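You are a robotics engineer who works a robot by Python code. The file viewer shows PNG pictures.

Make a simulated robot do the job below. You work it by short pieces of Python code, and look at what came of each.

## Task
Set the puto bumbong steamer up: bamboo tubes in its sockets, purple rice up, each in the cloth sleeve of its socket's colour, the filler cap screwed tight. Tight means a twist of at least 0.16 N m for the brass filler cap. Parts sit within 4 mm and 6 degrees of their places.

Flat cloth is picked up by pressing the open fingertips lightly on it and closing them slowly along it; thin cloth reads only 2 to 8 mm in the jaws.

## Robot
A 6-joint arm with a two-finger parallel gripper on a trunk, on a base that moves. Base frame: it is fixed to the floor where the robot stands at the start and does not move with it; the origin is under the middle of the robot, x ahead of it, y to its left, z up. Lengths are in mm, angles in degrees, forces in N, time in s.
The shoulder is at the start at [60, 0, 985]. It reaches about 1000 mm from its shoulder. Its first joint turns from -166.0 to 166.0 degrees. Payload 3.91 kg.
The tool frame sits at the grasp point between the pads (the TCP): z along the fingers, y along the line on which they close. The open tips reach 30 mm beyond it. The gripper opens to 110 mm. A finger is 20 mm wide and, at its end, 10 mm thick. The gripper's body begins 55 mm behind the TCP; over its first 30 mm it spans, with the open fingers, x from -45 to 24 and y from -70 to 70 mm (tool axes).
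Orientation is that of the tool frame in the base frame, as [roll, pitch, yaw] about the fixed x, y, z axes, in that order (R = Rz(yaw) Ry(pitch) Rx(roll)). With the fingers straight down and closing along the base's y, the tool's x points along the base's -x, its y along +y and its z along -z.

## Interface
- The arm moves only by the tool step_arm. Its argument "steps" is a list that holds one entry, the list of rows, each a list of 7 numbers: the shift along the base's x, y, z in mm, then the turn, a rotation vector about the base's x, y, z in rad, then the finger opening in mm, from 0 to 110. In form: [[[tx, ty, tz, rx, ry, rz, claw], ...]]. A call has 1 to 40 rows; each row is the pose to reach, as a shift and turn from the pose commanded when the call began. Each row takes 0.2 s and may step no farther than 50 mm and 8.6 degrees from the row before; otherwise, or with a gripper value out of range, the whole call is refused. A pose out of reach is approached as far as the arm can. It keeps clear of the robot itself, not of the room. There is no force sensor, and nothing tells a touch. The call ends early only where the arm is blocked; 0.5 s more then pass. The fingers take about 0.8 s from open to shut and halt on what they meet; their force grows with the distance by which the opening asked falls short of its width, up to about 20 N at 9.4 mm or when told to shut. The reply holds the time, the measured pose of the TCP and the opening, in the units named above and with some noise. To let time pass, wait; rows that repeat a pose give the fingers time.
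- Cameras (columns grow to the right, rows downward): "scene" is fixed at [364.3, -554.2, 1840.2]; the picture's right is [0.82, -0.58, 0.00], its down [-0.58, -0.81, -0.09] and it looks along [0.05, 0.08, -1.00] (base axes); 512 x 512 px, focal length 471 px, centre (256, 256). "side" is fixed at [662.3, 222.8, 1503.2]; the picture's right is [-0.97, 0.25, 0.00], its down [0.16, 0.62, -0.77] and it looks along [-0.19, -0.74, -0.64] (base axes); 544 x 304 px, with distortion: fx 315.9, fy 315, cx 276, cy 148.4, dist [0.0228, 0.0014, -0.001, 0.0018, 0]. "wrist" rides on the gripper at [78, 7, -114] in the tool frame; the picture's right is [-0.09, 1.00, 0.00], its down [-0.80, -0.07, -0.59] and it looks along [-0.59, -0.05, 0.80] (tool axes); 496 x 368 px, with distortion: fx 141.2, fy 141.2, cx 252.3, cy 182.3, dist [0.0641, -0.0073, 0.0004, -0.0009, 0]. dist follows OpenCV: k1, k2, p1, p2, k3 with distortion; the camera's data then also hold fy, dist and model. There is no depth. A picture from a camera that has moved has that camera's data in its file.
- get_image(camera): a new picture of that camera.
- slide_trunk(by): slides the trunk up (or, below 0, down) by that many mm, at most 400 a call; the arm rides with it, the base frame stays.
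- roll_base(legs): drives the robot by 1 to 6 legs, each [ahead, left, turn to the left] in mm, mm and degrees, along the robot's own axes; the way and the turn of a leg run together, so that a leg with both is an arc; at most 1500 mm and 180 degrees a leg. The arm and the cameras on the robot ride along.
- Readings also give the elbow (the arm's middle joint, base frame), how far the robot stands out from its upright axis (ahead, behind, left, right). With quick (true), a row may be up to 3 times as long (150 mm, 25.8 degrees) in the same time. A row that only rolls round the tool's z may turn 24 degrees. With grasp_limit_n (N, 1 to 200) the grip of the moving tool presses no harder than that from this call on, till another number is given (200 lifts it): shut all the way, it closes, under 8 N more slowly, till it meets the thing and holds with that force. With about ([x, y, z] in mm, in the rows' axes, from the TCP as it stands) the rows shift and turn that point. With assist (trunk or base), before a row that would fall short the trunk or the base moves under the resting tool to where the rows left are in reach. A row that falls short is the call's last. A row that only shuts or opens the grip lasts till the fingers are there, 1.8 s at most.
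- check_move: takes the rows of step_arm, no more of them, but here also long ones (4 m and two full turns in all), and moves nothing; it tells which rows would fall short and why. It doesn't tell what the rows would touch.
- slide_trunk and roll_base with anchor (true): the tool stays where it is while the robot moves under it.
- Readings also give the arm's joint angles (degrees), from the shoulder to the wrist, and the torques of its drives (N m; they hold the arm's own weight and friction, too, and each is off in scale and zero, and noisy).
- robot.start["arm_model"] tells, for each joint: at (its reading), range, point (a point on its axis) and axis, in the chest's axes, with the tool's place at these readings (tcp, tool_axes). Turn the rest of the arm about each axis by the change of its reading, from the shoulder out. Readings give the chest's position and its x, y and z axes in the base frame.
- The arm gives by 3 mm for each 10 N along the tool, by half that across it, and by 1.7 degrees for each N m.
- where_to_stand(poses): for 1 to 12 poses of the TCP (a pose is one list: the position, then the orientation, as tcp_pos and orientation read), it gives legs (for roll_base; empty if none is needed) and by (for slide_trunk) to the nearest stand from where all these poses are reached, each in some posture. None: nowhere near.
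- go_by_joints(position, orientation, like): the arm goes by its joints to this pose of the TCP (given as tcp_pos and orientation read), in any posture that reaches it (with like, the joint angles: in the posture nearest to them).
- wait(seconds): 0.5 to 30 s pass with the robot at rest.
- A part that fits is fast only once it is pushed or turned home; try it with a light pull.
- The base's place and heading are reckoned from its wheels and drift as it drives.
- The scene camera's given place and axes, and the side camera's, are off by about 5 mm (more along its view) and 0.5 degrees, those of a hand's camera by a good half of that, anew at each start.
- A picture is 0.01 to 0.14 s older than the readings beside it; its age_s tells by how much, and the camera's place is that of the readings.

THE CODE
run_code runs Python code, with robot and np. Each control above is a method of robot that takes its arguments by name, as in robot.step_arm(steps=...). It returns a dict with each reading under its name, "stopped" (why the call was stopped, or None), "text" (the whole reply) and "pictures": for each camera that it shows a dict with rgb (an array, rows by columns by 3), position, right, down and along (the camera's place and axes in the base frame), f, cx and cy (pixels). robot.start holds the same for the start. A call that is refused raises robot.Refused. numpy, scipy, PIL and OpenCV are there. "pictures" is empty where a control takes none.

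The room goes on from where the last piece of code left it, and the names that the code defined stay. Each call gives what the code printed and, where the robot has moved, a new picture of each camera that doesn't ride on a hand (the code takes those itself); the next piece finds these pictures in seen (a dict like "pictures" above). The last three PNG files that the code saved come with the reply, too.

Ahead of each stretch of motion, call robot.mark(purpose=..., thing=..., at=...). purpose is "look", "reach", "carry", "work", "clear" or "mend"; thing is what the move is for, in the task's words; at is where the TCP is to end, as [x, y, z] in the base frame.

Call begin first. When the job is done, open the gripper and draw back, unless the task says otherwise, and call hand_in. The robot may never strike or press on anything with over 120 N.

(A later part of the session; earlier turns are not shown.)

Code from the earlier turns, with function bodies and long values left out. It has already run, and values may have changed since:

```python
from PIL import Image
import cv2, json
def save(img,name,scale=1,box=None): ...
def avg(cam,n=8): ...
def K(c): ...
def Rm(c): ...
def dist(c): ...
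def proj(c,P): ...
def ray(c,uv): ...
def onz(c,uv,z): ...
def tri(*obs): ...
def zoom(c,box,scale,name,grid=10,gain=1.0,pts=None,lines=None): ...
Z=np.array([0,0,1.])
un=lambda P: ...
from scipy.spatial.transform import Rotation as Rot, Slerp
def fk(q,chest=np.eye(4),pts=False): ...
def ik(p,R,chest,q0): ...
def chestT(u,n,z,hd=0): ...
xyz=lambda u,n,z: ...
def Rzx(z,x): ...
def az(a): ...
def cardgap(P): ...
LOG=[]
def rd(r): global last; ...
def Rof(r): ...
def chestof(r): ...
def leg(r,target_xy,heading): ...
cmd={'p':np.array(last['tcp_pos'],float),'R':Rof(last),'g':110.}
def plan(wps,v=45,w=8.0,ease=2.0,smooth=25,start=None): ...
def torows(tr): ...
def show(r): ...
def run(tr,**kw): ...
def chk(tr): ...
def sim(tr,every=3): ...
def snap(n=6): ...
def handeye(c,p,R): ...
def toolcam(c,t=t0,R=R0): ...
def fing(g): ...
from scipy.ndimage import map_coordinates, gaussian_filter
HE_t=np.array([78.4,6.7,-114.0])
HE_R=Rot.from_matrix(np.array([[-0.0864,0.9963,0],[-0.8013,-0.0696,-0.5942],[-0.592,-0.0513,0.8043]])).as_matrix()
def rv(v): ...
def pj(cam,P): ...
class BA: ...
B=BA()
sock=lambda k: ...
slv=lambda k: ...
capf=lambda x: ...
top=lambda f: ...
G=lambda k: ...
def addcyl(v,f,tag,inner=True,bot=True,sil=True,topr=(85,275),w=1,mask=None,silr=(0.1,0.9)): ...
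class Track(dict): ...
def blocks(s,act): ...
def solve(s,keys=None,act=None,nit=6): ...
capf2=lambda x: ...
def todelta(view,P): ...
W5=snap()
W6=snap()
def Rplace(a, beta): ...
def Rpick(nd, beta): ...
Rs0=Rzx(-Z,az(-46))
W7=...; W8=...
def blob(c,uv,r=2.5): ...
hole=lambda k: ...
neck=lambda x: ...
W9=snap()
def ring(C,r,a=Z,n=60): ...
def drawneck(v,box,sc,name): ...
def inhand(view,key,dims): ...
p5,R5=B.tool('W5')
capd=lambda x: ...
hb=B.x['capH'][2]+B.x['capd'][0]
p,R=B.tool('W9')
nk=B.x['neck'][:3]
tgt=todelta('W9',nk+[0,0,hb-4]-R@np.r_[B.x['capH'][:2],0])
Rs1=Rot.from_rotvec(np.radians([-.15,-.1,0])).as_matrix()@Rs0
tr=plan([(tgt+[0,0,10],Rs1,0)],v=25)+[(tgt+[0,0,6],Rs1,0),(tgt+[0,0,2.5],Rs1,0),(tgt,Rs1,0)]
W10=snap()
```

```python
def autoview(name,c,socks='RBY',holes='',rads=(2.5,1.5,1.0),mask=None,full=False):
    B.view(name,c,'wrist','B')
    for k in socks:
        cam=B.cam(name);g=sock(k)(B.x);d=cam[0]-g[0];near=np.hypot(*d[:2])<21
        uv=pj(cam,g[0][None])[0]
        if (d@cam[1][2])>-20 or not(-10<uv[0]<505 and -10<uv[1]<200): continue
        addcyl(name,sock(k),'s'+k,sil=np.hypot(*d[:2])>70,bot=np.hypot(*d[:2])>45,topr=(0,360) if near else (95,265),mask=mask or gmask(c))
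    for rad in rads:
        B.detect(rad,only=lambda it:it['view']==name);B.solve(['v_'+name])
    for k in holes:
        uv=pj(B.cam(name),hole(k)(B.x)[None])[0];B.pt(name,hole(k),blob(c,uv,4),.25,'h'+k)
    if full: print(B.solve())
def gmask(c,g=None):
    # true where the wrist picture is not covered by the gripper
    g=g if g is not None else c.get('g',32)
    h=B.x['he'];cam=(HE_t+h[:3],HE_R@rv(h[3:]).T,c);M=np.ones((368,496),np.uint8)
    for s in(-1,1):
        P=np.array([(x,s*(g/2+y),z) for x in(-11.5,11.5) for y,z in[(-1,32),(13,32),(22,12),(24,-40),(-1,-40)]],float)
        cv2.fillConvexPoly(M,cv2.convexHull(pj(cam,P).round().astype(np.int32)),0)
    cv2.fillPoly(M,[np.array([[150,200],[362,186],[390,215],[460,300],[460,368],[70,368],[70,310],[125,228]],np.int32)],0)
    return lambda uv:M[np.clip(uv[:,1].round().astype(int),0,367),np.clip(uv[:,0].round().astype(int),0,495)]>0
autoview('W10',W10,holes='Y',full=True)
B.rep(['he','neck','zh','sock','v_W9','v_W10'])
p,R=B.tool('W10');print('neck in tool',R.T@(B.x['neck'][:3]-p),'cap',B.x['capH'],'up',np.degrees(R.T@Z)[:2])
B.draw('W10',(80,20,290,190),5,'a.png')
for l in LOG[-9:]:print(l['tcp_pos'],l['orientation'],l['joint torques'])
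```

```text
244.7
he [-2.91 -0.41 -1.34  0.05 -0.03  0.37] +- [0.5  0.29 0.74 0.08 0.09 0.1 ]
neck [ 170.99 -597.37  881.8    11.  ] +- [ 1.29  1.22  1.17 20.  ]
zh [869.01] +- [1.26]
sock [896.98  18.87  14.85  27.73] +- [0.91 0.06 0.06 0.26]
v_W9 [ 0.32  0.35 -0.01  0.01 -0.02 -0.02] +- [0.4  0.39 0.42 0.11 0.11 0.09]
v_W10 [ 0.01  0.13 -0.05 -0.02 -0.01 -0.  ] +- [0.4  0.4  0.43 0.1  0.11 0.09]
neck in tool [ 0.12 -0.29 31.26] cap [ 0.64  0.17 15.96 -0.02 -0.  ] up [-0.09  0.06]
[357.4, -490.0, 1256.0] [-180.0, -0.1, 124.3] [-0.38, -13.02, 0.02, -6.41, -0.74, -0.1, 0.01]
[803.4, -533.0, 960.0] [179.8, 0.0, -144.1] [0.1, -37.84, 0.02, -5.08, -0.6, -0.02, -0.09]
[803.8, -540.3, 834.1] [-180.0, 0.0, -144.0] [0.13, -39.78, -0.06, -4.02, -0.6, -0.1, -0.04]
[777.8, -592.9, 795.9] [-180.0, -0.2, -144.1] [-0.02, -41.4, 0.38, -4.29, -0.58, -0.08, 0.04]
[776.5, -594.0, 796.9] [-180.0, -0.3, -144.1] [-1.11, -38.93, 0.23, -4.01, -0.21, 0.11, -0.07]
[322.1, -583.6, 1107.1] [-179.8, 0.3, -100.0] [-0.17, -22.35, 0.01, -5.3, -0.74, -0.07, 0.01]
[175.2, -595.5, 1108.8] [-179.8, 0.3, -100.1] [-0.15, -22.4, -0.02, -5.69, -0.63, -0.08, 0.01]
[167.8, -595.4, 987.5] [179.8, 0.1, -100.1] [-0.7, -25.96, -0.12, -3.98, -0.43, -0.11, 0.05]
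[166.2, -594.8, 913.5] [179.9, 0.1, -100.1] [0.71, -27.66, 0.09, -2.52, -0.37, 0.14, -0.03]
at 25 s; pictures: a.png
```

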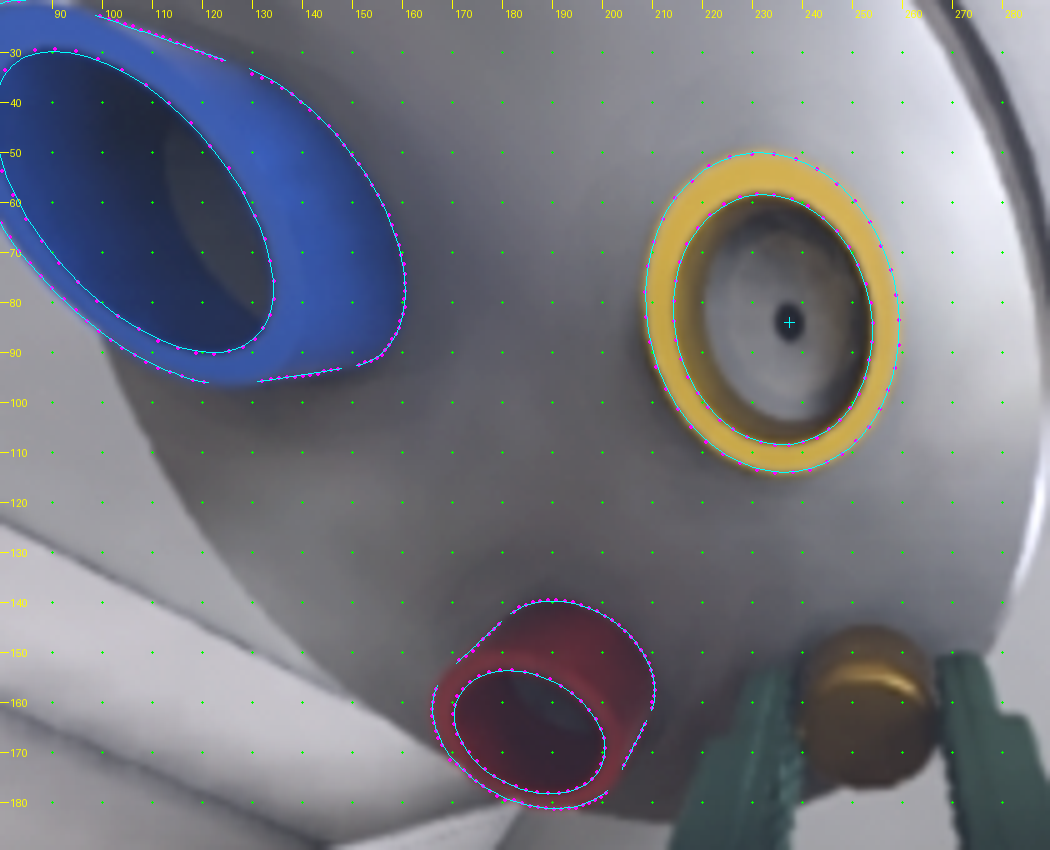

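```python
robot.mark(purpose='work',thing='filler cap',at=[167,-595,908])
t0_=cmd['p']+cmd['R']@np.array([-.3,-.3,0])
r=run([(t0_-[0,0,2.5],Rs1,0),(t0_-[0,0,5],Rs1,0)]);W11=snap()
autoview('W11',W11,holes='Y')
def capstate(v):
    p,R=B.tool(v);key='capH_'+v;B.par(key,B.x['capH'],[.3,.3,3,.3,.3]);f=inhand(v,key,capd)
    B.items=[i for i in B.items if i['tag']!=key]
    B.add(v,f,'bot',-60,60,tag=key);B.add(v,f,'top',130,230,tag=key)
    for rad in (2,1.0):
        B.detect(rad,only=lambda it:it['tag']==key);B.solve([key])
    print(v,'tool',p,'cmd z',B.views[v]['c']['cmdp'][2].round(2),'dz',(p[2]-B.views[v]['c']['cmdp'][2]).round(2),'neck in tool',R.T@(B.x['neck'][:3]-p),'cap in hand',B.x[key][:3],'cap rim over lid',(p[2]-B.x[key][2]-B.x['capd'][0]-B.x['zh'][0]).round(2))
    B.items=[i for i in B.items if i['tag']!=key];del B.x[key]
capstate('W10');capstate('W11')
```

```text
t 25.5 stopped None tcp [ 166.4 -595.   911.5] un [-216.4   578.69  911.5 ] err [-1.02 -1.02  1.74] rot err [ 0.27  0.18 -0.23] grip 30.4
  q [24.0, 48.4, 0.0, 98.9, -0.3, 32.6, -159.4] tau [0.0, -22.49, 0.04, -1.42, -0.2, 0.01, 0.02] trunk [-539.0, 1.0]
W10 tool [ 170.74 -597.26  913.07] cmd z 914.76 dz -1.69 neck in tool [ 0.12 -0.29 31.26] cap in hand [ 0.68  0.15 16.04] cap rim over lid 8.77
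W11 tool [ 171.44 -597.74  910.73] cmd z 909.76 dz 0.98 neck in tool [-0.25  0.47 28.93] cap in hand [ 0.72  0.13 16.34] cap rim over lid 6.14
at 26 s; pictures: scene, side
```

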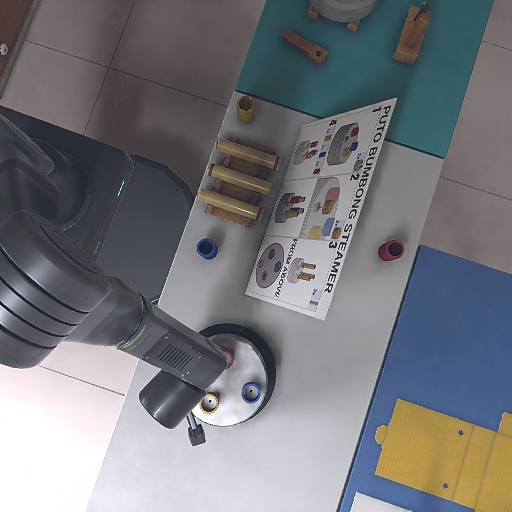

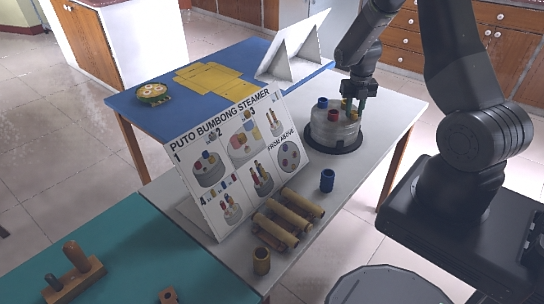

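```python
def turnrows(steps,dz=0,g=0):
    out=[];a=0;T=sum(steps)
    for s in steps:
        a+=s;out.append((cmd['p']-[0,0,dz*a/T],cmd['R']@Rot.from_euler('z',a,degrees=True).as_matrix(),g))
    return out
robot.mark(purpose='work',thing='filler cap',at=[167,-595,908])
try:
    r=run(turnrows([8,16,22,22,22,22,22,22,16,8]))
except robot.Refused as e:
    print('refused',e)
W12=snap();autoview('W12',W12);capstate('W12')
zoom(W12,(100,20,400,220),3.5,'a.png',grid=20,gain=1.1)
```

```text
t 27.9 stopped None tcp [ 166.8 -594.1  911. ] un [-215.55  578.2   911.  ] err [-0.62 -0.12  1.24] rot err [0.25 0.08 0.17] grip 30.4
  q [24.1, 48.4, 0.0, 99.0, 0.2, 32.5, 19.7] tau [0.59, -25.4, 0.13, -1.77, -0.25, 0.15, 0.01] trunk [-539.0, 1.0]
W12 tool [ 171.02 -597.06  910.6 ] cmd z 909.76 dz 0.84 neck in tool [-0.35  0.01 28.8 ] cap in hand [ 0.77  0.07 15.97] cap rim over lid 6.38
at 28 s; pictures: scene, side, a.png
```

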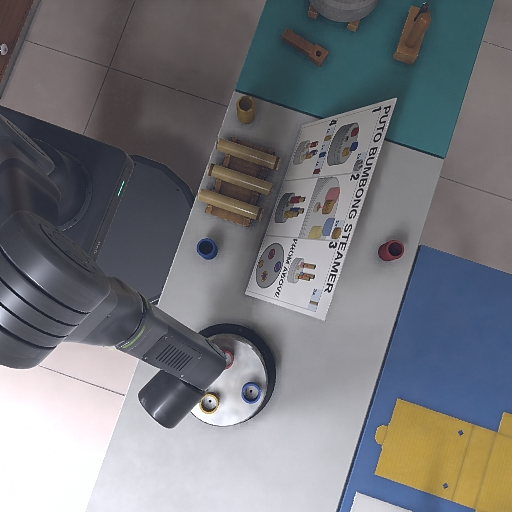

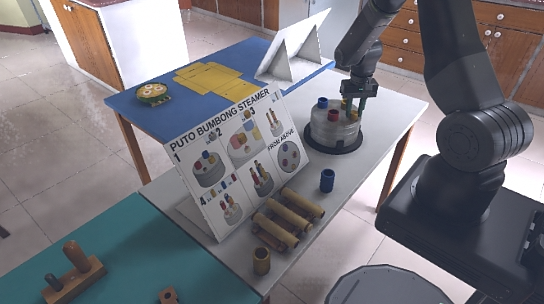

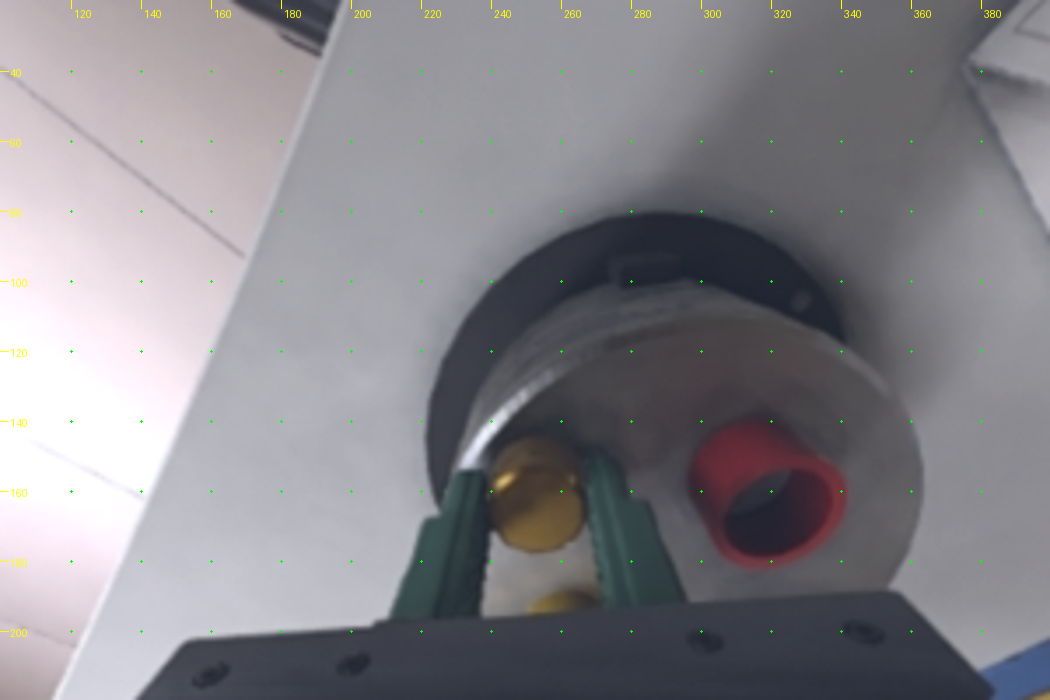

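```python
try:
    r=run(turnrows([10,20,20,20,14,6],dz=1.0))
except robot.Refused as e:
    print('refused',e)
W13=snap();autoview('W13',W13);capstate('W13')
zoom(W13,(100,20,400,220),3.5,'a.png',grid=20,gain=1.1)
```

```text
t 29.4 stopped None tcp [ 167.6 -594.9  910.1] un [-215.37  579.32  910.1 ] err [ 0.18 -0.92  1.34] rot err [0.13 0.   0.07] grip 30.4
  q [23.9, 48.5, 0.0, 99.1, 0.1, 32.2, 110.0] tau [-0.54, -24.98, 0.18, -0.89, 0.13, 0.58, -0.08] trunk [-539.0, 1.0]
W13 tool [ 171.38 -597.35  909.64] cmd z 908.76 dz 0.88 neck in tool [-0.42  0.06 27.84] cap in hand [ 0.64  0.31 16.47] cap rim over lid 4.92
at 29 s; pictures: scene, side, a.png
```

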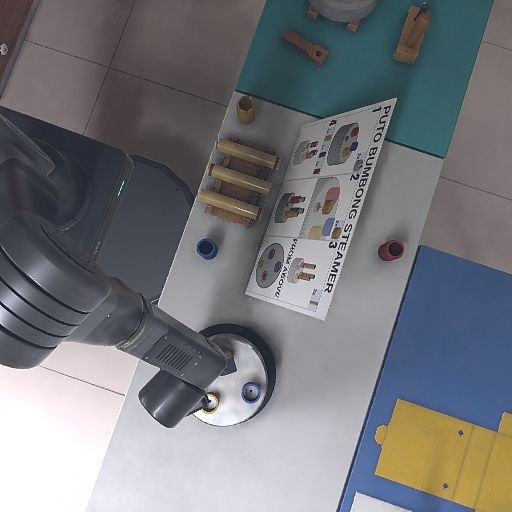

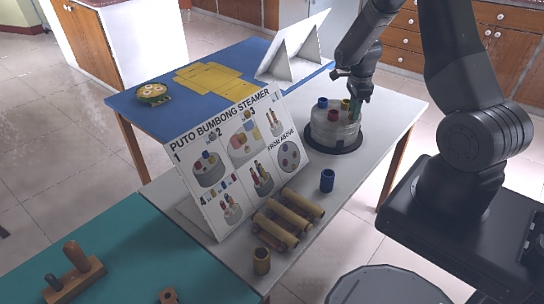

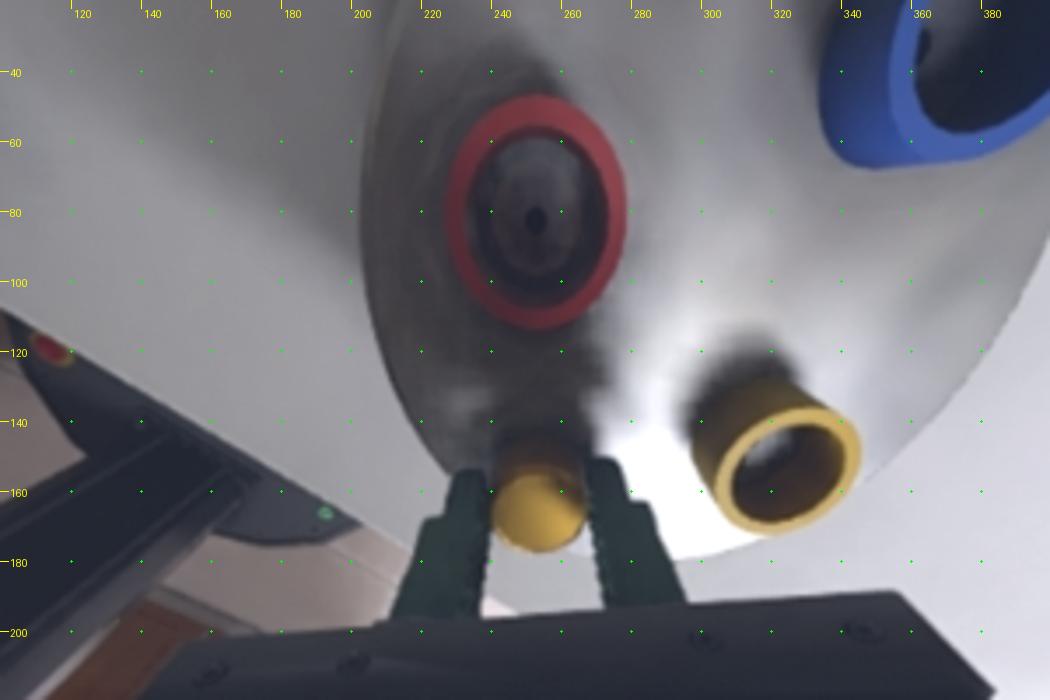

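```python
r=run(turnrows([8,14,14,12,10],dz=0.3))
W14=snap();autoview('W14',W14);capstate('W14')
zoom(W14,(100,20,400,220),3.5,'a.png',grid=20,gain=1.1)
```

```text
t 30.8 stopped None tcp [ 167.3 -595.4  909.8] un [-215.91  579.55  909.8 ] err [-0.12 -1.42  1.34] rot err [-0.11  0.21 -0.03] grip 30.4
  q [24.0, 48.6, 0.0, 99.0, -0.1, 32.2, 168.2] tau [0.36, -23.75, 0.14, -1.45, -0.29, -0.06, 0.03] trunk [-539.0, 1.0]
W14 tool [ 171.49 -597.45  909.43] cmd z 908.46 dz 0.98 neck in tool [-0.35  0.35 27.63] cap in hand [ 0.79  0.04 16.37] cap rim over lid 4.81
at 31 s; pictures: scene, side, a.png
```

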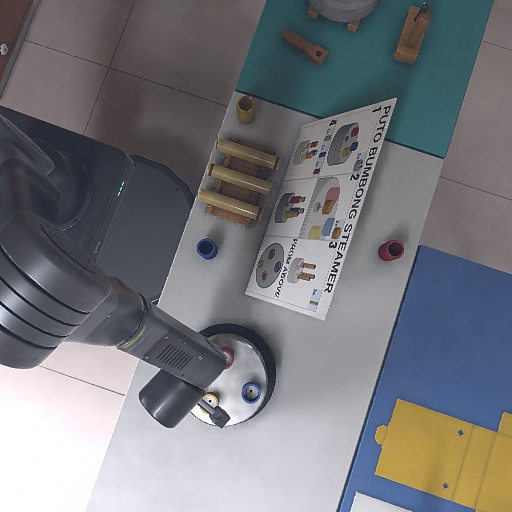

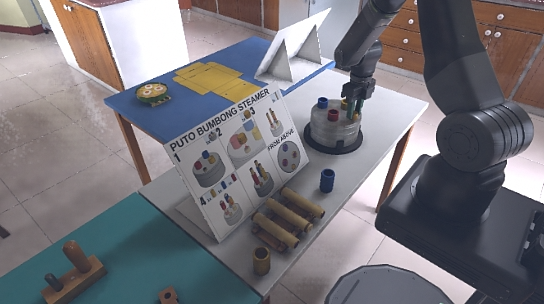

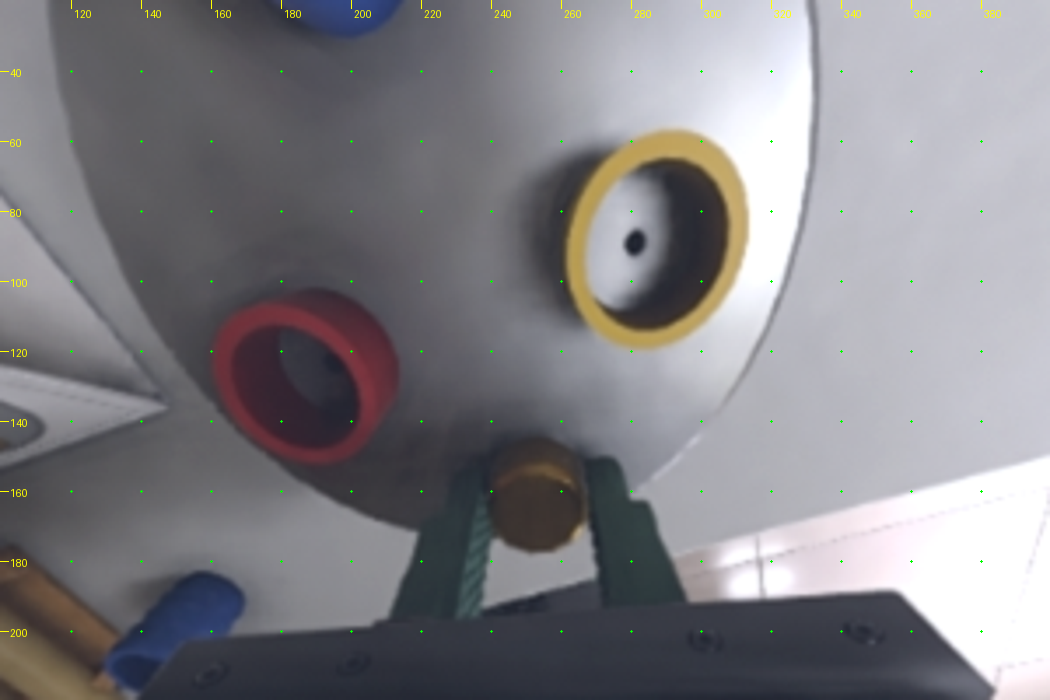

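```python
# centre the tool on the neck (cap stays), release the press, wind back
p,R=B.tool('W14');cen=cmd['p']+np.r_[(B.x['neck'][:3]-p)[:2]*0.5,1.5]
Rc=cmd['R'];tr=[(cen,Rc,42.)];a=0
for s in [10,22,24,24,24,24,24,24,24,22,12,6]:
    a-=s*0.995;tr.append((cen,Rc@Rot.from_euler('z',a,degrees=True).as_matrix(),42.))
r=run(tr);W15=snap()
zoom(W15,(200,110,310,200),8,'a.png',grid=10,gain=1.3)
```

```text
t 33.8 stopped None tcp [ 167.  -594.1  908.5] un [-215.39  578.32  908.5 ] err [-0.16 -0.16 -1.46] rot err [ 0.32 -0.13  0.07] grip 42.3
  q [24.2, 48.8, 0.0, 98.8, 0.4, 32.5, -71.4] tau [0.24, -28.88, 0.1, -2.1, -0.34, -0.07, 0.08] trunk [-539.0, 1.0]
at 34 s; pictures: scene, side, a.png
```

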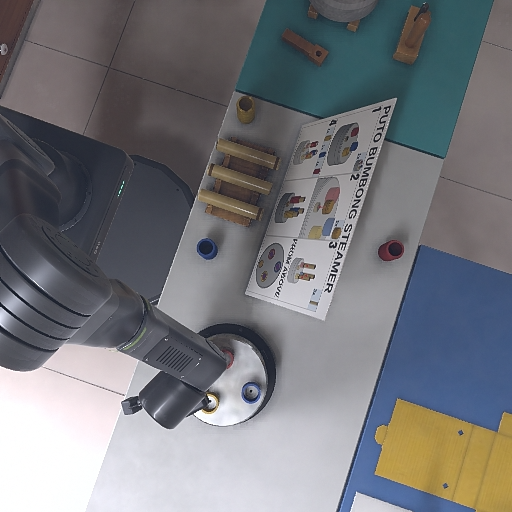

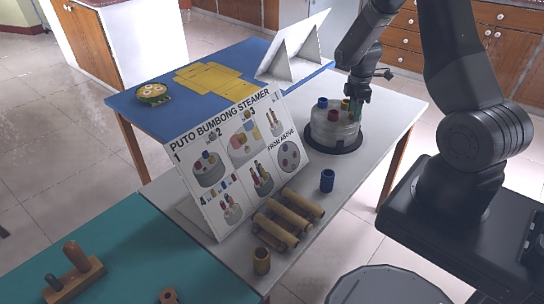

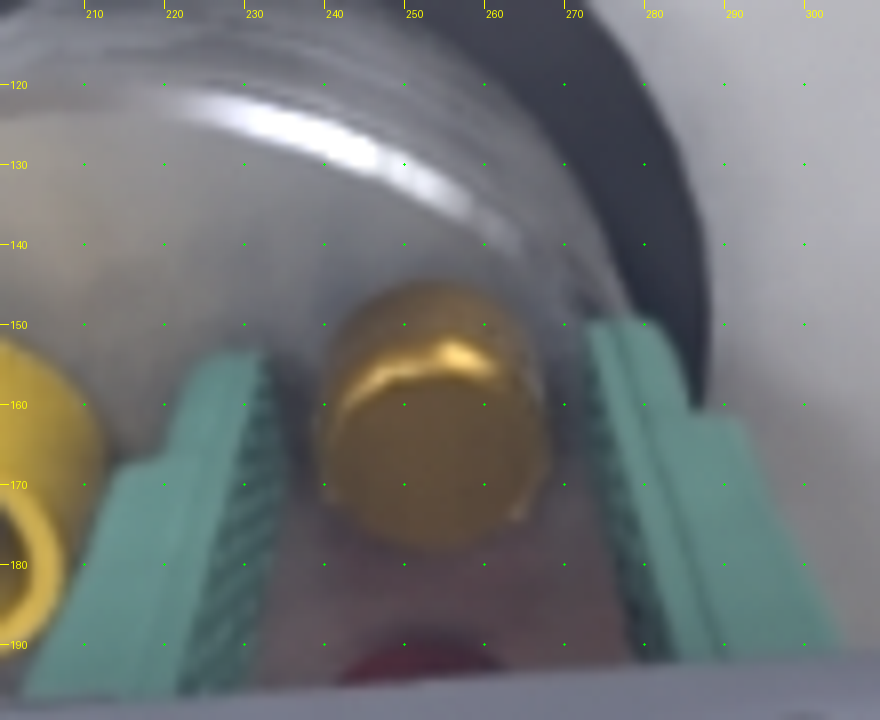

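```python
tr=[(cmd['p'].copy(),cmd['R'].copy(),0.)]+turnrows([8,16,16,14,6],dz=1.0)
r=run(tr);W16=snap()
zoom(W16,(200,110,310,200),8,'a.png',grid=10,gain=1.3)
```

```text
t 35.8 stopped None tcp [ 167.5 -593.7  908.7] un [-214.75  578.29  908.7 ] err [ 0.34  0.24 -0.26] rot err [0.19 0.01 0.17] grip 30.4
  q [24.0, 48.7, 0.0, 99.0, 0.1, 32.3, -11.0] tau [-0.79, -28.52, -0.1, -3.22, -0.19, -0.2, 0.01] trunk [-539.0, 1.0]
at 36 s; pictures: scene, side, a.png
```

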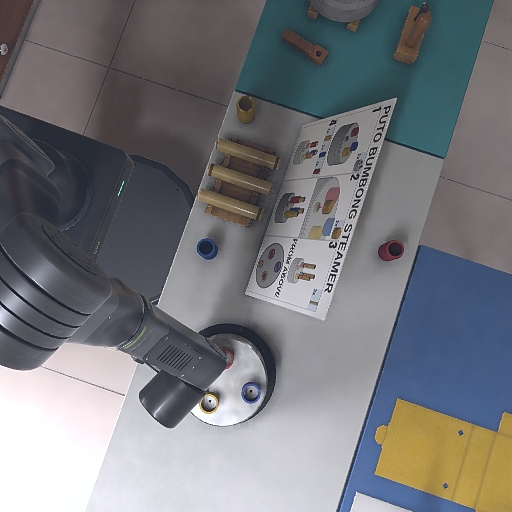

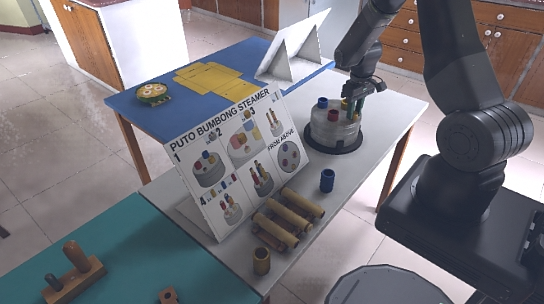

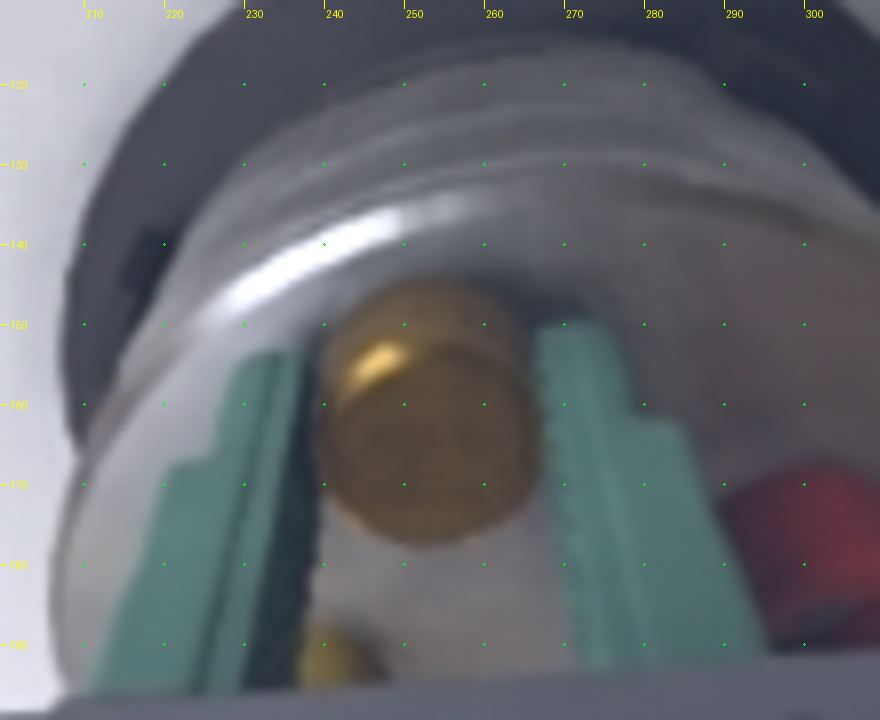

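```python
WT=[]
for k in range(3):
    r=run(turnrows([8,16,16,13,6.5],dz=0.4));c=snap();WT.append(c)
    if abs(r['joint torques'][6])>0.17 or r['stopped']: break
zoom(c,(130,40,380,200),4.5,'a.png',grid=10,gain=1.2)
```

```text
t 37.1 stopped None tcp [ 167.5 -593.6  908.4] un [-214.69  578.21  908.4 ] err [ 0.34  0.34 -0.16] rot err [ 0.1  -0.12  0.07] grip 30.4
  q [24.0, 48.7, 0.0, 99.0, 0.3, 32.1, 48.4] tau [-0.61, -27.83, -0.05, -2.68, -0.14, -0.32, 0.04] trunk [-539.0, 1.0]
t 38.4 stopped None tcp [ 166.7 -594.   907.8] un [-215.57  578.06  907.8 ] err [-0.46 -0.06 -0.36] rot err [-0.05  0.13 -0.13] grip 30.4
  q [24.0, 48.7, 0.0, 99.2, 0.0, 31.8, 108.4] tau [0.61, -26.95, 0.0, -1.51, -0.28, 0.09, 0.06] trunk [-539.0, 1.0]
t 39.7 stopped None tcp [ 166.7 -594.1  907.5] un [-215.63  578.14  907.5 ] err [-0.46 -0.16 -0.26] rot err [-0.06  0.34  0.17] grip 30.4
  q [23.9, 48.7, 0.0, 99.3, -0.4, 31.7, 168.1] tau [0.61, -26.15, 0.34, -0.97, -0.37, 0.22, 0.05] trunk [-539.0, 1.0]
at 40 s; pictures: scene, side, a.png
```

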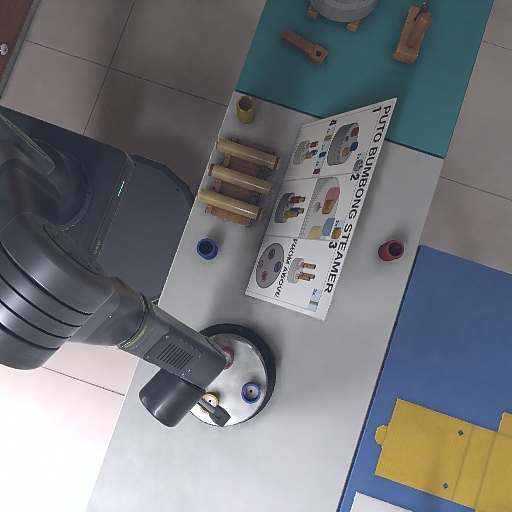

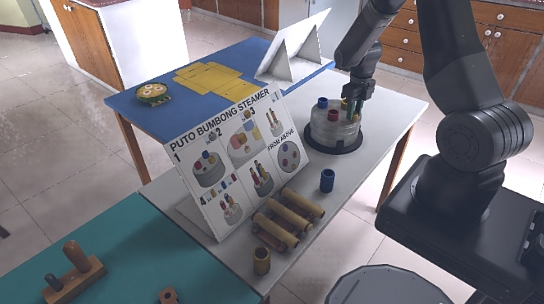

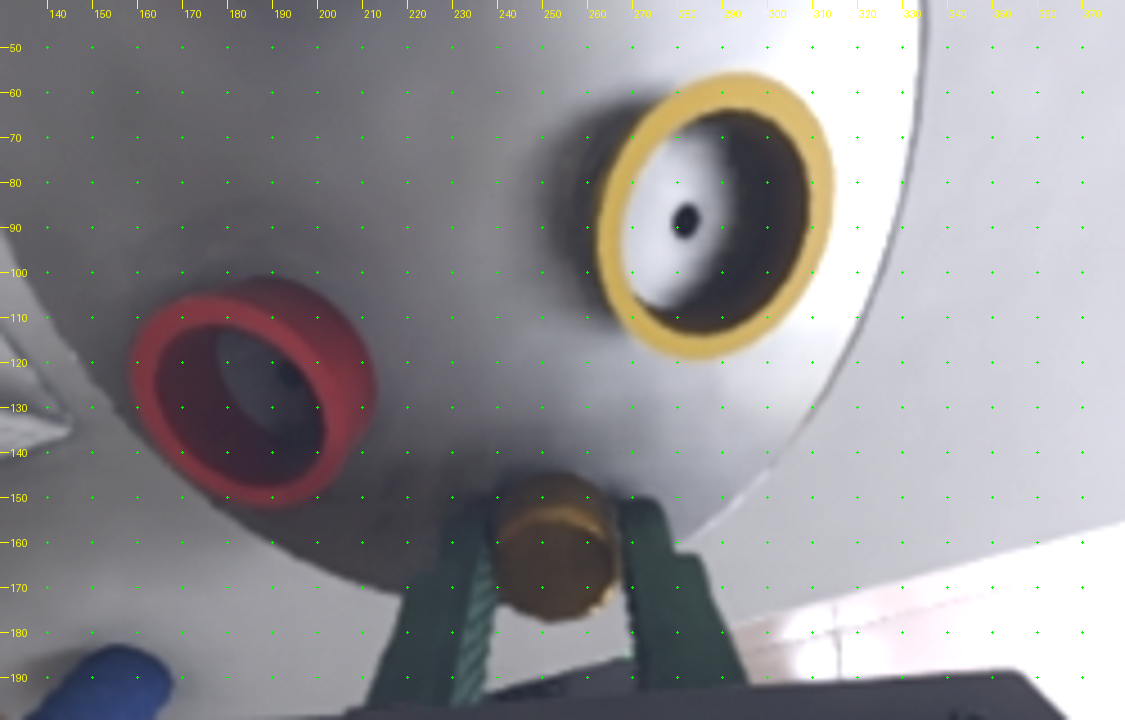

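```python
autoview('W15',W15);autoview('W16',W16)
for i,c in enumerate(WT): autoview('WT%d'%i,c)
print(B.solve());B.rep(['he','neck','sock','zh','odoB','fing'])
for v in ['W10','W11','W12','W13','W14','W15','W16','WT0','WT1','WT2']:capstate(v)
ims=[]
for c in [W6,W8,W11,W12,W13,W14,W15,W16]+WT+[W5]:
    a=c['rgb'][140:184,232:276].astype(float);a=np.clip((a-15)*220/np.percentile(a[8:36,10:34],99.5),0,255).astype(np.uint8)
    ims.append(cv2.resize(a,None,fx=7,fy=7,interpolation=cv2.INTER_CUBIC))
Image.fromarray(np.vstack([np.hstack(ims[i:i+4]) for i in (0,4,8)])).save('a.png')
```

```text
314.6
he [-3.19 -0.56 -1.23  0.03  0.02  0.37] +- [0.29 0.24 0.63 0.06 0.06 0.1 ]
neck [ 171.03 -597.42  881.92   11.  ] +- [ 1.25  1.18  1.03 20.  ]
sock [896.99  18.84  14.92  27.97] +- [0.71 0.05 0.04 0.15]
zh [869.23] +- [1.11]
odoB [ 1.31 -2.17 -0.21  0.34  0.02  0.01] +- [1.76 1.3  0.36 0.15 0.03 0.04]
fing [ 1.16 -0.31 -0.08] +- [0.21 0.19 0.45]
W10 tool [ 170.68 -597.33  913.16] cmd z 914.76 dz -1.6 neck in tool [ 0.06 -0.4  31.24] cap in hand [ 0.62  0.07 16.14] cap rim over lid 8.57
W11 tool [ 171.37 -597.8   910.86] cmd z 909.76 dz 1.11 neck in tool [-0.3   0.34 28.94] cap in hand [ 0.65  0.06 16.44] cap rim over lid 5.97
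W12 tool [ 171.11 -596.94  910.63] cmd z 909.76 dz 0.87 neck in tool [-0.52 -0.   28.71] cap in hand [ 0.7   0.01 16.02] cap rim over lid 6.16
W13 tool [ 171.49 -597.46  909.7 ] cmd z 908.76 dz 0.94 neck in tool [-0.48  0.01 27.78] cap in hand [ 0.58  0.25 16.52] cap rim over lid 4.74
W14 tool [ 171.46 -597.58  909.46] cmd z 908.46 dz 1.0 neck in tool [-0.39  0.25 27.54] cap in hand [ 0.72 -0.04 16.46] cap rim over lid 4.55
W15 tool [ 171.18 -597.52  908.04] cmd z 909.96 dz -1.92 neck in tool [ 0.26 -0.01 26.12] cap in hand [ 0.55  0.21 15.71] cap rim over lid 3.88
W16 tool [ 171.6  -597.27  908.37] cmd z 908.96 dz -0.58 neck in tool [ 0.04 -0.61 26.45] cap in hand [ 0.73  0.03 16.06] cap rim over lid 3.86
WT0 tool [ 171.04 -597.57  907.84] cmd z 908.56 dz -0.71 neck in tool [ 0.07 -0.15 25.93] cap in hand [ 0.82 -0.18 15.2 ] cap rim over lid 4.2
WT1 tool [ 171.02 -597.29  907.35] cmd z 908.16 dz -0.8 neck in tool [ 0.04  0.01 25.43] cap in hand [ 0.56  0.38 16.34] cap rim over lid 2.56
WT2 tool [ 171.24 -597.12  907.22] cmd z 907.76 dz -0.54 neck in tool [ 0.15  0.19 25.3 ] cap in hand [ 0.78  0.02 15.93] cap rim over lid 2.84
at 40 s; pictures: a.png
```

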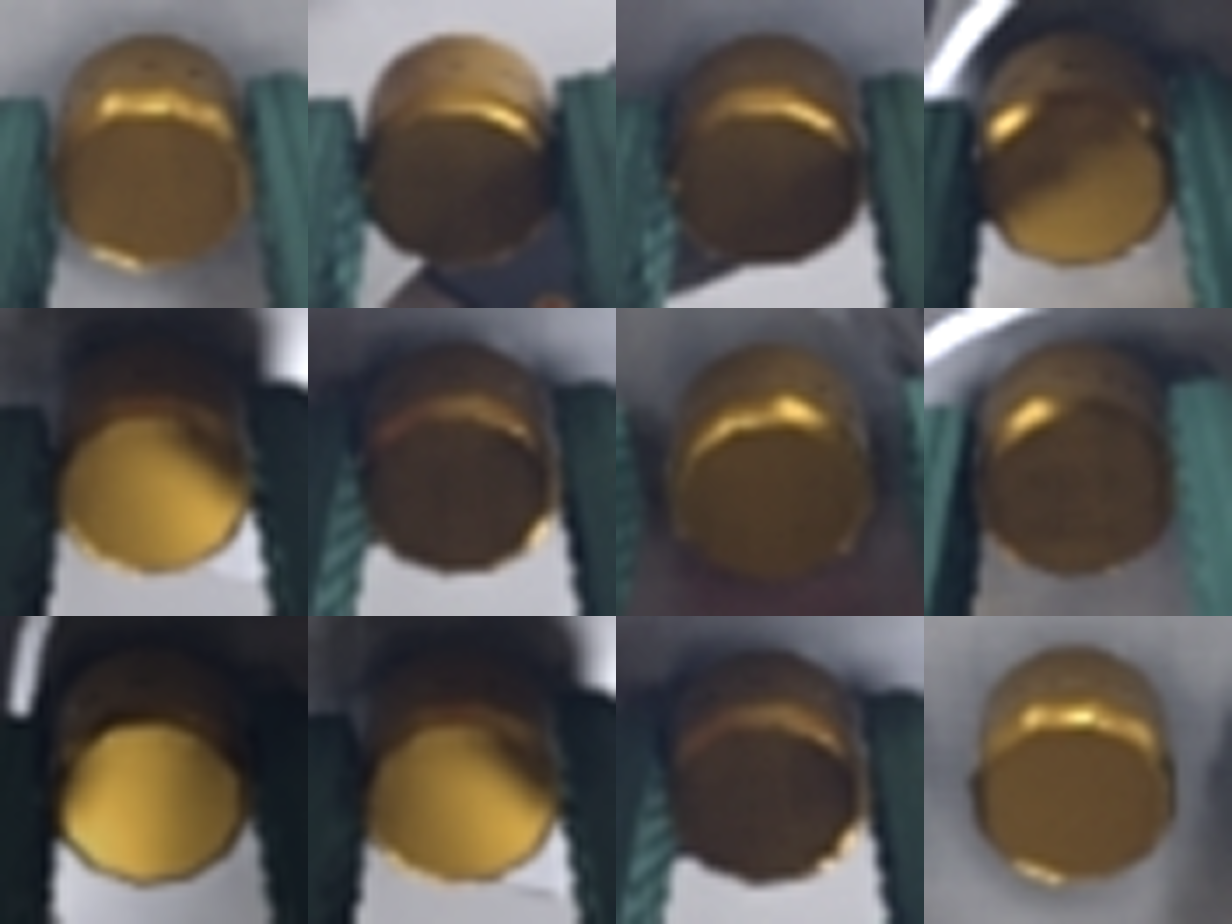

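```python
cen=cmd['p']+[0,0,1.0];Rc=cmd['R'];tr=[(cen,Rc,42.)];a=0
for s in [10,22,24,24,24,24,24,24,24,24,24,22,12,6]:
    a-=s*0.995;tr.append((cen,Rc@Rot.from_euler('z',a,degrees=True).as_matrix(),42.))
tr.append((cen,tr[-1][1],0.))
r=run(tr);WU=[snap(12)]
for k in range(5):
    r=run(turnrows([8,15,15,12,6],dz=0.5));c=snap(12);WU.append(c)
    if abs(r['joint torques'][6])>0.17 or r['stopped']: break
def capstrip(cs,name):
    ims=[]
    for c in cs:
        a=c['rgb'][140:184,232:276].astype(float);a=np.clip((a-15)*220/np.percentile(a[8:36,10:34],97),0,255).astype(np.uint8)
        ims.append(cv2.resize(a,None,fx=8,fy=8,interpolation=cv2.INTER_CUBIC))
    while len(ims)%3:ims.append(ims[0]*0)
    Image.fromarray(np.vstack([np.hstack(ims[i:i+3]) for i in range(0,len(ims),3)])).save(name)
capstrip(WU,'a.png')
```

```text
t 44.1 stopped None tcp [ 166.7 -594.2  907.9] un [-215.69  578.22  907.9 ] err [-0.46 -0.26 -0.86] rot err [ 0.28 -0.06 -0.09] grip 31.2
  q [24.1, 48.8, 0.0, 98.9, 0.3, 32.4, -119.1] tau [0.16, -28.21, 0.13, -2.71, -0.49, 0.19, 0.04] trunk [-539.0, 1.0]
t 45.5 stopped None tcp [ 166.8 -594.2  907.6] un [-215.61  578.28  907.6 ] err [-0.36 -0.26 -0.66] rot err [ 0.25  0.07 -0.29] grip 31.2
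  q [23.9, 48.8, 0.0, 99.0, -0.3, 32.2, -62.2] tau [-1.01, -26.83, 0.08, -2.76, -0.23, -0.1, 0.03] trunk [-539.0, 1.0]
t 46.8 stopped None tcp [ 166.7 -594.2  907.4] un [-215.69  578.22  907.4 ] err [-0.46 -0.26 -0.36] rot err [0.03 0.17 0.01] grip 31.2
  q [23.9, 48.8, 0.0, 99.1, -0.1, 31.9, -6.7] tau [-0.19, -28.12, 0.09, -3.07, -0.3, -0.09, 0.01] trunk [-539.0, 1.0]
t 48.1 stopped None tcp [ 167.1 -595.6  907.6] un [-216.19  579.59  907.6 ] err [-0.06 -1.66  0.34] rot err [-0.07  0.15 -0.09] grip 31.2
  q [24.0, 48.8, 0.0, 99.2, -0.1, 31.8, 49.4] tau [0.37, -27.05, 0.15, -1.75, -0.21, -0.08, -0.04] trunk [-539.0, 1.0]
t 49.4 stopped None tcp [ 166.9 -595.5  907.3] un [-216.29  579.39  907.3 ] err [-0.26 -1.56  0.54] rot err [-0.17 -0.07 -0.09] grip 31.2
  q [24.1, 48.8, 0.0, 99.2, 0.2, 31.6, 105.1] tau [1.04, -26.97, -0.03, -1.57, -0.22, 0.17, 0.01] trunk [-539.0, 1.0]
t 50.8 stopped None tcp [ 167.1 -595.4  907.1] un [-216.07  579.43  907.1 ] err [-0.06 -1.46  0.84] rot err [-0.26  0.22  0.01] grip 31.2
  q [23.9, 48.9, 0.0, 99.3, -0.4, 31.5, 161.6] tau [0.64, -24.71, 0.3, -1.47, -0.25, 0.16, 0.01] trunk [-539.0, 1.0]
at 51 s; pictures: scene, side, a.png
```

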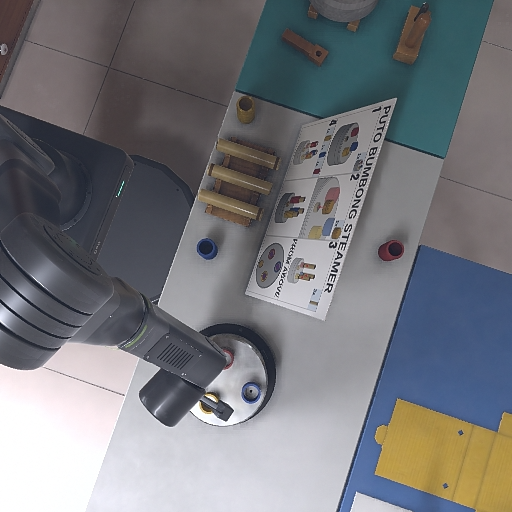

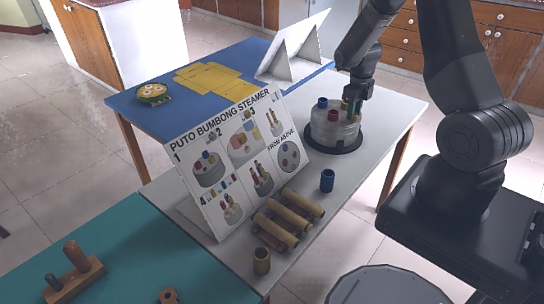

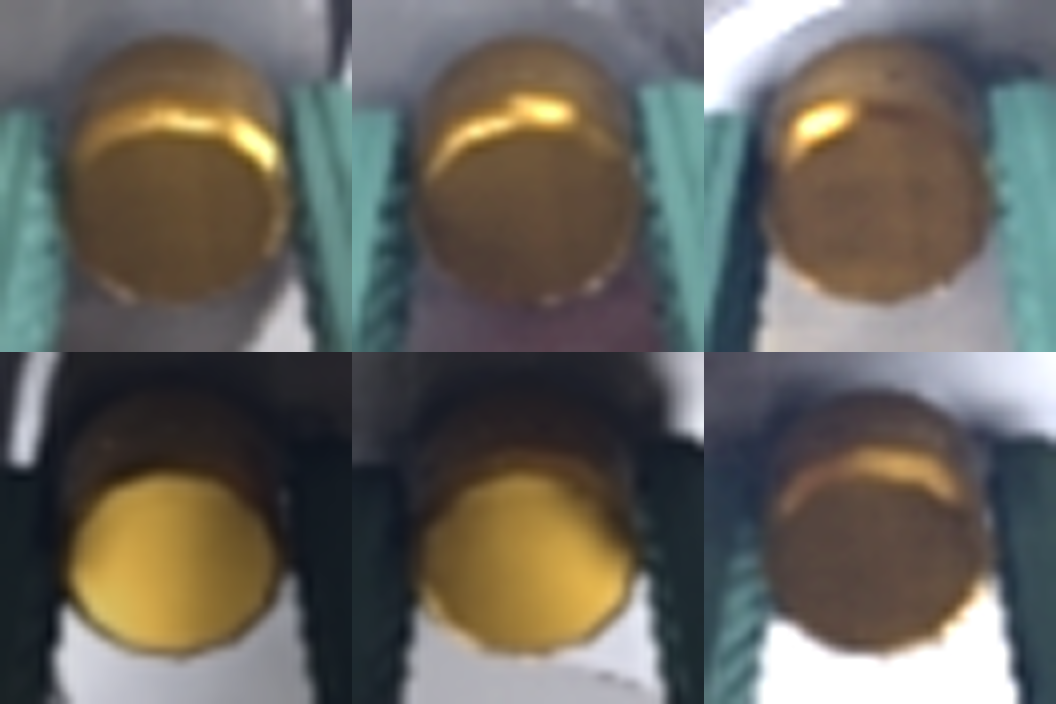

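```python
for i,c in enumerate(WU): autoview('WU%d'%i,c);capstate('WU%d'%i)
h=B.x['he']
def tcam(c): h=B.x['he'];return (HE_t+h[:3],HE_R@rv(h[3:]).T,c)
def rect(c,z=16.1,sc=8,R=22):
    c['_d']=dist(c);g=np.arange(-R,R,1/sc);Y,X=np.meshgrid(g,-g)
    uv=pj(tcam(c),np.c_[X.ravel(),Y.ravel(),np.full(X.size,z)])
    return np.stack([map_coordinates(c['rgb'][...,k].astype(float),[uv[:,1],uv[:,0]],order=3).reshape(X.shape) for k in range(3)],-1)
def facets(c,z=16.1,rng=(120,240),r0=12.5,r1=17.5):
    c['_d']=dist(c);th=np.radians(np.arange(*rng,2.));rr=np.arange(r0,r1,.05)
    P=np.stack([.6+np.outer(np.cos(th),rr),np.outer(np.sin(th),rr),np.full((len(th),len(rr)),z)],-1).reshape(-1,3);uv=pj(tcam(c),P)
    I=np.stack([map_coordinates(gaussian_filter(c['rgb'][...,k].astype(float),.4),[uv[:,1],uv[:,0]],order=3).reshape(len(th),-1) for k in range(3)],-1)
    G=np.linalg.norm(I[:,16:]-I[:,:-16],axis=-1);return th,rr[8:-8][G.argmax(1)]
import matplotlib;matplotlib.use('Agg');import matplotlib.pyplot as plt
cs=[('W6',W6),('W11',W11),('W12',W12),('W13',W13),('W14',W14),('W16',W16),('T0',WT[0]),('T1',WT[1]),('T2',WT[2])]+[('U%d'%i,c) for i,c in enumerate(WU)]
ims=[]
for n,c in cs:
    a=rect(c,sc=6);a=np.clip((a-15)*220/np.percentile(a[50:-50,50:-50],97),0,255).astype(np.uint8);a=np.ascontiguousarray(a);cv2.putText(a,n,(5,18),0,.6,(255,0,0),2);ims.append(a)
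Image.fromarray(np.vstack([np.hstack(ims[i:i+5]) for i in (0,5,10)])).save('a.png')
```

```text
WU0 tool [ 171.6  -597.29  907.36] cmd z 908.76 dz -1.39 neck in tool [ 0.61  0.28 25.44] cap in hand [ 0.72  0.09 16.88] cap rim over lid 2.04
WU1 tool [ 171.88 -597.42  907.48] cmd z 908.26 dz -0.78 neck in tool [ 0.77 -0.28 25.56] cap in hand [ 0.83  0.23 16.05] cap rim over lid 2.98
WU2 tool [ 171.42 -597.4   907.53] cmd z 907.76 dz -0.22 neck in tool [ 0.12 -0.37 25.61] cap in hand [ 0.73  0.05 16.58] cap rim over lid 2.5
WU3 tool [ 171.05 -597.64  906.82] cmd z 907.26 dz -0.44 neck in tool [ 0.25 -0.18 24.9 ] cap in hand [ 0.8  -0.17 15.63] cap rim over lid 2.74
WU4 tool [ 170.81 -597.27  906.4 ] cmd z 906.76 dz -0.36 neck in tool [ 0.18  0.01 24.48] cap in hand [ 0.63  0.2  16.37] cap rim over lid 1.58
WU5 tool [ 171.2  -596.94  906.3 ] cmd z 906.26 dz 0.05 neck in tool [ 0.26  0.26 24.39] cap in hand [ 0.79 -0.01 16.57] cap rim over lid 1.29
Traceback (most recent call last):
  File "code39", line 14, in <module>
    import matplotlib;matplotlib.use('Agg');import matplotlib.pyplot as plt
    ^^^^^^^^^^^^^^^^^
ModuleNotFoundError: No module named 'matplotlib'
at 51 s; pictures: none, as the robot has not moved
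```

```python
cs=[('W6',W6),('W11',W11),('W12',W12),('W13',W13),('W14',W14),('W16',W16),('T0',WT[0]),('T1',WT[1]),('T2',WT[2])]+[('U%d'%i,c) for i,c in enumerate(WU)]
ims=[]
for n,c in cs:
    a=rect(c,sc=6);a=np.clip((a-15)*220/np.percentile(a[50:-50,50:-50],97),0,255).astype(np.uint8);a=np.ascontiguousarray(a);cv2.putText(a,n,(5,18),0,.6,(255,0,0),2);ims.append(a)
Image.fromarray(np.vstack([np.hstack(ims[i:i+5]) for i in (0,5,10)])).save('a.png')
for n,c in cs:
    th,rr=facets(c);out=[]
    for m in (10,12):
        A=np.c_[np.ones_like(th),np.cos(th),np.sin(th),np.cos(m*th),np.sin(m*th)];s=np.linalg.lstsq(A,rr,rcond=None)[0]
        out.append((m,round(np.hypot(s[3],s[4]),2),round(np.degrees(np.arctan2(s[4],s[3]))/m%(360/m),1),round(np.std(rr-A@s),2)))
    print(n,out,'mean r',np.median(rr).round(2))
```

```text
W6 [(10, np.float64(0.26), np.float64(13.6), np.float64(0.43)), (12, np.float64(0.09), np.float64(15.7), np.float64(0.46))] mean r 14.73
W11 [(10, np.float64(0.6), np.float64(22.9), np.float64(0.5)), (12, np.float64(0.45), np.float64(24.1), np.float64(0.57))] mean r 15.35
W12 [(10, np.float64(0.07), np.float64(15.0), np.float64(0.2)), (12, np.float64(0.22), np.float64(12.4), np.float64(0.13))] mean r 15.63
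W13 [(10, np.float64(0.1), np.float64(25.7), np.float64(0.42)), (12, np.float64(0.02), np.float64(26.4), np.float64(0.42))] mean r 15.48
W14 [(10, np.float64(0.09), np.float64(6.9), np.float64(0.26)), (12, np.float64(0.14), np.float64(19.9), np.float64(0.25))] mean r 15.28
W16 [(10, np.float64(0.05), np.float64(28.9), np.float64(0.31)), (12, np.float64(0.09), np.float64(5.4), np.float64(0.3))] mean r 15.6
T0 [(10, np.float64(0.13), np.float64(10.6), np.float64(0.2)), (12, np.float64(0.25), np.float64(11.2), np.float64(0.13))] mean r 16.05
T1 [(10, np.float64(0.16), np.float64(22.6), np.float64(0.37)), (12, np.float64(0.06), np.float64(17.5), np.float64(0.38))] mean r 15.68
T2 [(10, np.float64(0.25), np.float64(16.4), np.float64(0.35)), (12, np.float64(0.24), np.float64(13.8), np.float64(0.35))] mean r 15.65
U0 [(10, np.float64(0.5), np.float64(25.1), np.float64(0.73)), (12, np.float64(0.21), np.float64(22.8), np.float64(0.79))] mean r 14.6
U1 [(10, np.float64(0.55), np.float64(28.2), np.float64(0.78)), (12, np.float64(0.17), np.float64(9.7), np.float64(0.86))] mean r 15.73
U2 [(10, np.float64(0.09), np.float64(30.1), np.float64(0.26)), (12, np.float64(0.23), np.float64(28.2), np.float64(0.22))] mean r 15.35
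U3 [(10, np.float64(0.05), np.float64(35.0), np.float64(0.14)), (12, np.float64(0.16), np.float64(29.3), np.float64(0.1))] mean r 15.85
U4 [(10, np.float64(0.1), np.float64(15.5), np.float64(0.24)), (12, np.float64(0.14), np.float64(26.2), np.float64(0.23))] mean r 15.5
U5 [(10, np.float64(0.07), np.float64(16.3), np.float64(0.18)), (12, np.float64(0.15), np.float64(0.9), np.float64(0.15))] mean r 15.28
at 51 s; pictures: a.png
```

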